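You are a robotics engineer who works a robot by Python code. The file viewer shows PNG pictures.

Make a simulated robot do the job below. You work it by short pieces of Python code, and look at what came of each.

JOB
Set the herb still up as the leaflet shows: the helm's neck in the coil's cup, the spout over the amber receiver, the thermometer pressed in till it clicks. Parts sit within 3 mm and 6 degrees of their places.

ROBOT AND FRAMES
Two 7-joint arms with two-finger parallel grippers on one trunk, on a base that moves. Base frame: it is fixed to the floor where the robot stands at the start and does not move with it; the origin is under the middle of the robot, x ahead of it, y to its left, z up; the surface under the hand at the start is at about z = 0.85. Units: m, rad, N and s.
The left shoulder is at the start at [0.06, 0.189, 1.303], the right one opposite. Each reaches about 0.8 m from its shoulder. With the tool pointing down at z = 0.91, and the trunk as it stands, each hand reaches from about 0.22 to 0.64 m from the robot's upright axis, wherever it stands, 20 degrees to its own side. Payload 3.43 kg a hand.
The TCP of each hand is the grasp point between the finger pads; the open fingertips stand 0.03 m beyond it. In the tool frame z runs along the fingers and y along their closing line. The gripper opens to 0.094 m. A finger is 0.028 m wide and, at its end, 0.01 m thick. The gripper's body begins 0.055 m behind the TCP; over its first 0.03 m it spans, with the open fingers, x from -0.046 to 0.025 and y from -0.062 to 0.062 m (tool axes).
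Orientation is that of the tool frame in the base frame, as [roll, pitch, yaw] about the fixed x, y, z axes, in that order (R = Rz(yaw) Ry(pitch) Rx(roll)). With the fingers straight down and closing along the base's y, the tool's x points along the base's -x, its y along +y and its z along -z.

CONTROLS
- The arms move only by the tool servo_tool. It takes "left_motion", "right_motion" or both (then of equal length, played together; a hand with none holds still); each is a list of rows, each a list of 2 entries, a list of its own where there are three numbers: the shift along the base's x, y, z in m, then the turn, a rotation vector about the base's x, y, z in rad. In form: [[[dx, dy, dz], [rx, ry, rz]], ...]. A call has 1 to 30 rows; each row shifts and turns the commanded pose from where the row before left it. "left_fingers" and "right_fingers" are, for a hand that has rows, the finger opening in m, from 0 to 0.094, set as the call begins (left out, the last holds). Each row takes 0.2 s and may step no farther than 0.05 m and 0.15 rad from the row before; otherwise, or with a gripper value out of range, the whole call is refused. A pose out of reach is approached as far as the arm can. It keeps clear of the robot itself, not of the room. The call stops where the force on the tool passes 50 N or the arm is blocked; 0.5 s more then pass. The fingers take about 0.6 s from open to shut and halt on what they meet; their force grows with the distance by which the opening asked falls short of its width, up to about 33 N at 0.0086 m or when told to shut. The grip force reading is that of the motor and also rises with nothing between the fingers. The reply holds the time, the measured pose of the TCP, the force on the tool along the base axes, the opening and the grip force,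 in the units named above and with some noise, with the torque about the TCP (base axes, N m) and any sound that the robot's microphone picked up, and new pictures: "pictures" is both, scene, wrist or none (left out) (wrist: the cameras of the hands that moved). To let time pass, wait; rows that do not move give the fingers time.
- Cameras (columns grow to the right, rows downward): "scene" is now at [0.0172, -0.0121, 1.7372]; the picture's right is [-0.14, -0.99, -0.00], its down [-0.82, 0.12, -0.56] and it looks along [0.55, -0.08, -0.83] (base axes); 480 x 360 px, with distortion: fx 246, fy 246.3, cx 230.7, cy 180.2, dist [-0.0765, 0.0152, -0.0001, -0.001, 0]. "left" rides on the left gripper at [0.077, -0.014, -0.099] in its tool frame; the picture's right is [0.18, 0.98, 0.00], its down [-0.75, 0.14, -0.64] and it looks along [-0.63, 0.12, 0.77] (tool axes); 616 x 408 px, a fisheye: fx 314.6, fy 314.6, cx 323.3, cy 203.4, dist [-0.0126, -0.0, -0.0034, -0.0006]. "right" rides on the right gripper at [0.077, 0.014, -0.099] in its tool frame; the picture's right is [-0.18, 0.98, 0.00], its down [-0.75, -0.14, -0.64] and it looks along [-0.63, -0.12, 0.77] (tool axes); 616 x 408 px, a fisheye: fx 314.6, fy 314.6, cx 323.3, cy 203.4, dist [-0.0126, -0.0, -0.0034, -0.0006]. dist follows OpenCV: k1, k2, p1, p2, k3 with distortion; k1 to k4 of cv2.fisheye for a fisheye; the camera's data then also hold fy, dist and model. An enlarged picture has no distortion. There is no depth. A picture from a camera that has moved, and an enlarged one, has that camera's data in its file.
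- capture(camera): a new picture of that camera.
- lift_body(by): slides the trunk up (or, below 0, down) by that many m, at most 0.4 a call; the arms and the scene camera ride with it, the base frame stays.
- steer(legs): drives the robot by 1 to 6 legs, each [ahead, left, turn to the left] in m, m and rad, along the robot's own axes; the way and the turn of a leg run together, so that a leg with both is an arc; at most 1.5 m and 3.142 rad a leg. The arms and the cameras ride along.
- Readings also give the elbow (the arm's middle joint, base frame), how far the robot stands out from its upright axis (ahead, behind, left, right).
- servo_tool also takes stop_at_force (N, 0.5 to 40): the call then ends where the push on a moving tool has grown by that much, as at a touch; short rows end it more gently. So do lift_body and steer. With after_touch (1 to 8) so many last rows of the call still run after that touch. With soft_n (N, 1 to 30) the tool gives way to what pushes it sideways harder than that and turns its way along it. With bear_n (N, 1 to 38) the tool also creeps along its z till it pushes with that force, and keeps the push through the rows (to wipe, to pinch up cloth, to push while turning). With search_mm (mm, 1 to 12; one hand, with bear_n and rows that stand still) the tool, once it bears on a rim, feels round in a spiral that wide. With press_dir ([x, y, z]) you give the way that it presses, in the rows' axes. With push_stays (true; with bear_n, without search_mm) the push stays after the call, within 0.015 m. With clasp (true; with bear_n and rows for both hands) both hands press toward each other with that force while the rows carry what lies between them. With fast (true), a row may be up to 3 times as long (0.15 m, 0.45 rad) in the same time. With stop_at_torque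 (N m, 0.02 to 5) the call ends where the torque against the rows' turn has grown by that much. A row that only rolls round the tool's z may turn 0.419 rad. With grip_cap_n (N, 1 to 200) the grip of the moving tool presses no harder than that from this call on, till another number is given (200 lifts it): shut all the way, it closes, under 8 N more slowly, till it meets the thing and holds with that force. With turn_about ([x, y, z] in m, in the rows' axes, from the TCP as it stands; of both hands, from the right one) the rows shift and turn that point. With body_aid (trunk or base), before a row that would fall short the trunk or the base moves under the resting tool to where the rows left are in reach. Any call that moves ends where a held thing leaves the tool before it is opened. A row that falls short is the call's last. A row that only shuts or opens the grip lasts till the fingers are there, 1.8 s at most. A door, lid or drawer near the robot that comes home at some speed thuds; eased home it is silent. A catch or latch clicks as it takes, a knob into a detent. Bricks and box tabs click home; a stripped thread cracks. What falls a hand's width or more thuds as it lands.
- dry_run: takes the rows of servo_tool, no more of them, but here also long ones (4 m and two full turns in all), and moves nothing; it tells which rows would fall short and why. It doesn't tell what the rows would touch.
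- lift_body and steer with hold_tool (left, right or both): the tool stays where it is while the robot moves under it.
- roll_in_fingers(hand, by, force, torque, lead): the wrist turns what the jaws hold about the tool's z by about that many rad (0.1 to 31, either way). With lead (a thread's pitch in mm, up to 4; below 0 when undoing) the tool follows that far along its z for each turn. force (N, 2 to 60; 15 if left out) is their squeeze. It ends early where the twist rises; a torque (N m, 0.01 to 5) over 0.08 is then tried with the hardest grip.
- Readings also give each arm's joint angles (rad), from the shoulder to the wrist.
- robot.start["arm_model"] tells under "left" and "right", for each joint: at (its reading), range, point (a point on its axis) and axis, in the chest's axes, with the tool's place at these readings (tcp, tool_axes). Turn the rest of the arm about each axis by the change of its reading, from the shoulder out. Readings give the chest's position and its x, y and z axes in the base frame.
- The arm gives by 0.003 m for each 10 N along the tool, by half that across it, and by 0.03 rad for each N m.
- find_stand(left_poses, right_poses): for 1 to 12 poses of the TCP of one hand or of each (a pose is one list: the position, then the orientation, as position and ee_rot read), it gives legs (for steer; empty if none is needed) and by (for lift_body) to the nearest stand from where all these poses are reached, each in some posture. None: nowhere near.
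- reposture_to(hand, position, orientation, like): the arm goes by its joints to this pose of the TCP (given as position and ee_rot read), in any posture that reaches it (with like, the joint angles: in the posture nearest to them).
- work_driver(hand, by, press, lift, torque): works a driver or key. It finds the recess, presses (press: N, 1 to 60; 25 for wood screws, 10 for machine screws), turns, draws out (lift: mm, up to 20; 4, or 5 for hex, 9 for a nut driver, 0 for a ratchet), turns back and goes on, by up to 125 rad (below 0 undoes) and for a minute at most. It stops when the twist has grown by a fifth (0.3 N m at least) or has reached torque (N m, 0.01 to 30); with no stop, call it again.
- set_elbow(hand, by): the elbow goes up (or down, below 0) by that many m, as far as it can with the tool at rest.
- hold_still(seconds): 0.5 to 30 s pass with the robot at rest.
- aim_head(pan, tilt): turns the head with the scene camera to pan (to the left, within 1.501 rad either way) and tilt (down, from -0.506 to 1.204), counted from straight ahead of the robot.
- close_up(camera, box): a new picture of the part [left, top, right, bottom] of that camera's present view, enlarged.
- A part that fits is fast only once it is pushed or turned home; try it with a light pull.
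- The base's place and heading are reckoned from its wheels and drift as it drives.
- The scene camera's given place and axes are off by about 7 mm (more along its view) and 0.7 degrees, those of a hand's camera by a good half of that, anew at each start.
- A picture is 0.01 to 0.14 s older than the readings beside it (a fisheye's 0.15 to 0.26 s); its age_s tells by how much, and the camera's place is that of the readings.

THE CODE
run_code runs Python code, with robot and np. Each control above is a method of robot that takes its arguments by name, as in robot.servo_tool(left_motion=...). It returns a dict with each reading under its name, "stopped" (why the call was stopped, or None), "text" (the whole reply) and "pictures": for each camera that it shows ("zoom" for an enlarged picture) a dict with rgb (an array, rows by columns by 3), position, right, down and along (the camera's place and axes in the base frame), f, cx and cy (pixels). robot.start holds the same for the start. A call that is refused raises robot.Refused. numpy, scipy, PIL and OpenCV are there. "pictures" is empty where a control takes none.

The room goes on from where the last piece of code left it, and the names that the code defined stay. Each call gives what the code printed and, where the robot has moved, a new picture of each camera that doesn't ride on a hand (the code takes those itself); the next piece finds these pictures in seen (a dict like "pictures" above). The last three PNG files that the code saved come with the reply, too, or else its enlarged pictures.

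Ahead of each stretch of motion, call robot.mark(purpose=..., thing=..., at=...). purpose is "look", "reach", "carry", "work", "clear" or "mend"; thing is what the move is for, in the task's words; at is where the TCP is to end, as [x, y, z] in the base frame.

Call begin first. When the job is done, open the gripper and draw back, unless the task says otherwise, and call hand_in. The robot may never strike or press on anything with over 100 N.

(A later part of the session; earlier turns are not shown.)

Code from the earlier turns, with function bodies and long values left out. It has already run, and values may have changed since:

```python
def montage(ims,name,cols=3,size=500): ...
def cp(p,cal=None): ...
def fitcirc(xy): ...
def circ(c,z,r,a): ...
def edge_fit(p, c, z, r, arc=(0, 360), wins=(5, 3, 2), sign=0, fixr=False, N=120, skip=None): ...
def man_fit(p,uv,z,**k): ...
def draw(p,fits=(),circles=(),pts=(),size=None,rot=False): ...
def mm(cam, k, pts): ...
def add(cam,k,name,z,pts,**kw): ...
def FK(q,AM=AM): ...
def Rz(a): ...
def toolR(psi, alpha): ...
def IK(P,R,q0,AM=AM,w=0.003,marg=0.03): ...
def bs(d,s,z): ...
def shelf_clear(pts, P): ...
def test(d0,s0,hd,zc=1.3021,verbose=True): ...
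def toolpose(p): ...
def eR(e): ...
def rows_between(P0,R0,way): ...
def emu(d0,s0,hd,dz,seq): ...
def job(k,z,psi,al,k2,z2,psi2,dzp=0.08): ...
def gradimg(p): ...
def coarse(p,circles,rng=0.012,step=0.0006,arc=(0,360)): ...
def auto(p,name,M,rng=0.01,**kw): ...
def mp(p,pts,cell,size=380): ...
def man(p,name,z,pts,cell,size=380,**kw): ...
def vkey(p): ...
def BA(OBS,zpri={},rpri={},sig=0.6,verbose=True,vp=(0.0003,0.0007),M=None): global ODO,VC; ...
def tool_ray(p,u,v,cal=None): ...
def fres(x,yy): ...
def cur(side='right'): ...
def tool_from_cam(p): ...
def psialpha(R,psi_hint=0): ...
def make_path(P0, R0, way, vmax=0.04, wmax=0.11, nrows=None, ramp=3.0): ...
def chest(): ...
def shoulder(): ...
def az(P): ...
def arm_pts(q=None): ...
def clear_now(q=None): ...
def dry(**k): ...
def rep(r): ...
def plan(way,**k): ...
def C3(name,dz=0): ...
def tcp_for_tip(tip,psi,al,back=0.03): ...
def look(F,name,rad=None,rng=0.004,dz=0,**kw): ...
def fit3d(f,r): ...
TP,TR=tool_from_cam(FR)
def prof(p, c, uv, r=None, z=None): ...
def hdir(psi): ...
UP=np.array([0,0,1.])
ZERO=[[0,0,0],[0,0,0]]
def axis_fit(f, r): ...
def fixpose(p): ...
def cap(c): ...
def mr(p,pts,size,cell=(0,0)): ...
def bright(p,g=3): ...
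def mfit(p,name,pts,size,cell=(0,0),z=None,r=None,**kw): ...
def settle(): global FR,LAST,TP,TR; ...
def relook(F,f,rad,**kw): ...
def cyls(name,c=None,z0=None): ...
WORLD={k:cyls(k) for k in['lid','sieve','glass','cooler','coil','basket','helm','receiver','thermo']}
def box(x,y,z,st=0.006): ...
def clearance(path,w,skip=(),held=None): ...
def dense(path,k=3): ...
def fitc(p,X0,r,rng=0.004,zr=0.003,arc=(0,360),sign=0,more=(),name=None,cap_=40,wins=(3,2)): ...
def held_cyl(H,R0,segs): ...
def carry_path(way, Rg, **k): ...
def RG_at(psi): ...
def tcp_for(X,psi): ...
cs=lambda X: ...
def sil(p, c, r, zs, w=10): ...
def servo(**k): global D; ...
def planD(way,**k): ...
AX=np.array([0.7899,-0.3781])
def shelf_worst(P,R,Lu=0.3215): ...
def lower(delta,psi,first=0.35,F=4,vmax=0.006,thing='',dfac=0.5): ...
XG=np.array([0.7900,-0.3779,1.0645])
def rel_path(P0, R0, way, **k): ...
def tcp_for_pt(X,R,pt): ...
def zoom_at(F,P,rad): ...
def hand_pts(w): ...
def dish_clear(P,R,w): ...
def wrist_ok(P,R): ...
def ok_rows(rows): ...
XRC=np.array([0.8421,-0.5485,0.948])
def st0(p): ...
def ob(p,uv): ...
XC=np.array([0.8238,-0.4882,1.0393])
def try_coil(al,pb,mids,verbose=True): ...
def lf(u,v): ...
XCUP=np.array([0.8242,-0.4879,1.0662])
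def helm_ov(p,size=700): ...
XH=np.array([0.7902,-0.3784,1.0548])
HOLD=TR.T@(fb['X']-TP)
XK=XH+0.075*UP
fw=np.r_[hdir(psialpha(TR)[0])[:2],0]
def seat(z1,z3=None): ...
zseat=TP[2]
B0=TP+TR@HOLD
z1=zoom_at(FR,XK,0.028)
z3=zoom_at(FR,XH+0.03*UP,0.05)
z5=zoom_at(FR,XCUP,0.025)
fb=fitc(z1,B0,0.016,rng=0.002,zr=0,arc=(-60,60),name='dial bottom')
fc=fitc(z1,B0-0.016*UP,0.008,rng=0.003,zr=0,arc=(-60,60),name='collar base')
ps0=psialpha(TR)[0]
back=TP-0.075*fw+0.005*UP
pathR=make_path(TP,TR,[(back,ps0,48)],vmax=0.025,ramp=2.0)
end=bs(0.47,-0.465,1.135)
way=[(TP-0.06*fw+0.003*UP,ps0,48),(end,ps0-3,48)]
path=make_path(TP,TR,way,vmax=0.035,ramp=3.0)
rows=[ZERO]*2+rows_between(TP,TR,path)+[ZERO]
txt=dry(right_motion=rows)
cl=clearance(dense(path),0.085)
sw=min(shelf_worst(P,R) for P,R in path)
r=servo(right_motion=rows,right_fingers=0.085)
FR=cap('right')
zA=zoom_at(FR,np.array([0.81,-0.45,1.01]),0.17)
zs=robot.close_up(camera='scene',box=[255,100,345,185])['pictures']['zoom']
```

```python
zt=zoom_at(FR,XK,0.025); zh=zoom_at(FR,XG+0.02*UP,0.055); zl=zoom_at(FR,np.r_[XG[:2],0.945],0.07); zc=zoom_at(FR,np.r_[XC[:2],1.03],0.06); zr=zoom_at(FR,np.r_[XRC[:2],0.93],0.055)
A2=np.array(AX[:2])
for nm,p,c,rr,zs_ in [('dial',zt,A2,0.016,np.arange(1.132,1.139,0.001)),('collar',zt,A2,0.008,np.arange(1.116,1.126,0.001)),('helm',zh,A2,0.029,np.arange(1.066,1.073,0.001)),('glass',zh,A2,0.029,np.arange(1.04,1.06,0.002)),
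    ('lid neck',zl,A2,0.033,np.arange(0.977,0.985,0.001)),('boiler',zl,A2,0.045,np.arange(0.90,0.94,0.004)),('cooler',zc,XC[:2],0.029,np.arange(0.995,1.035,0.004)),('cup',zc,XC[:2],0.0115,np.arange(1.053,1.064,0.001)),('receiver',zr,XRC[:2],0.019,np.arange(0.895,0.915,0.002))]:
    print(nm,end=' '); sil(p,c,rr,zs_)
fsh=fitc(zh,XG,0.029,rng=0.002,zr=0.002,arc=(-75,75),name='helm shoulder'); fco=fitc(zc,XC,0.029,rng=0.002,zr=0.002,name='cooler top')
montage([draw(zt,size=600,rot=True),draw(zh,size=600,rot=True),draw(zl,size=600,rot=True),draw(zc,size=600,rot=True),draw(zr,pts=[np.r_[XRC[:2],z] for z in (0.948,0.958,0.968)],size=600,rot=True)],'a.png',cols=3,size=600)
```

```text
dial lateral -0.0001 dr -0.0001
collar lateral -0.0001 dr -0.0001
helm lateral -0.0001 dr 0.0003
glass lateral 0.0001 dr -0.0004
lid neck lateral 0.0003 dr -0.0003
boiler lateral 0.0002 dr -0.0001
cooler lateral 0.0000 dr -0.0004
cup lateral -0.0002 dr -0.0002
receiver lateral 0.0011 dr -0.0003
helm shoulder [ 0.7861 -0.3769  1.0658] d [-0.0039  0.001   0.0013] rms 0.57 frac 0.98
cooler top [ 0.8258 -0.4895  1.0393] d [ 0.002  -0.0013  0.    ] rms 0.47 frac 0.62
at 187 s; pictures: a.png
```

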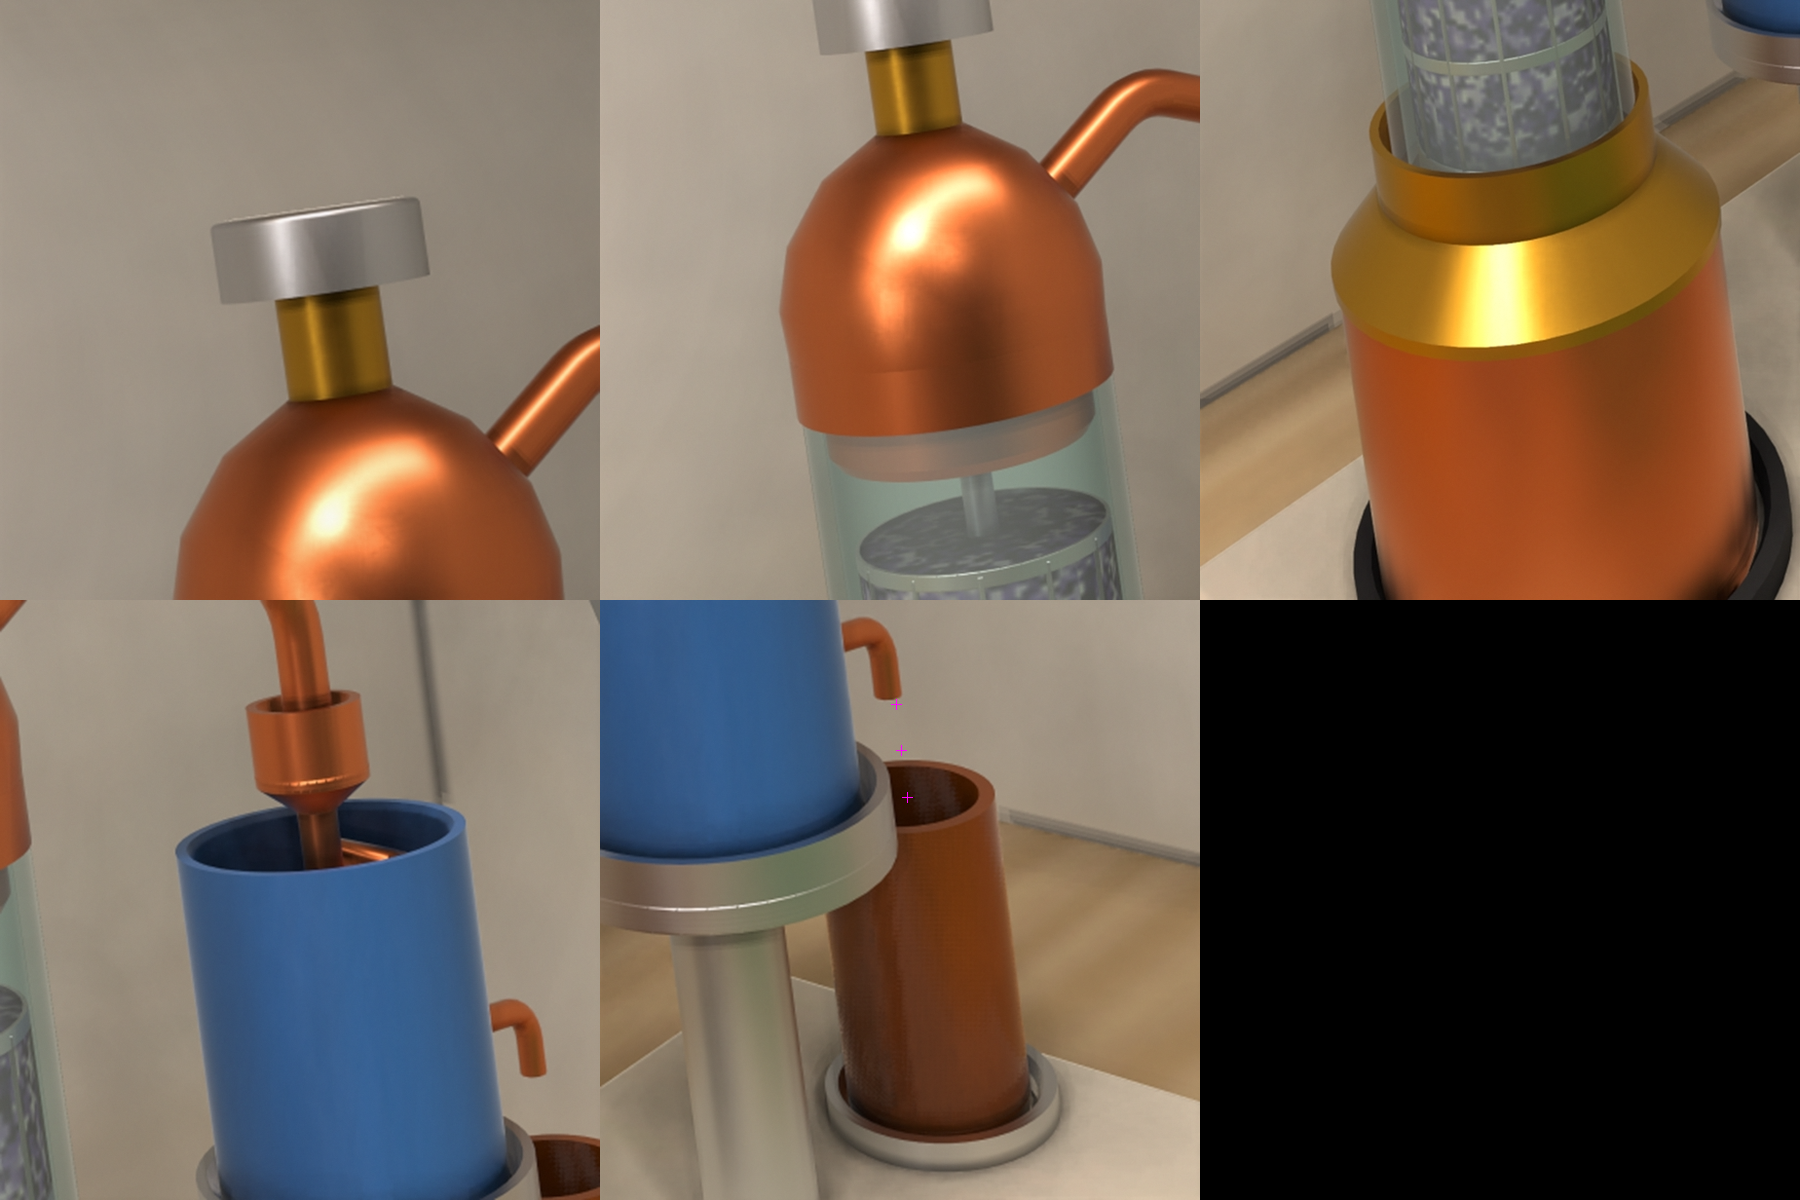

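Request:
hand_in()

```text
Handed in.
```

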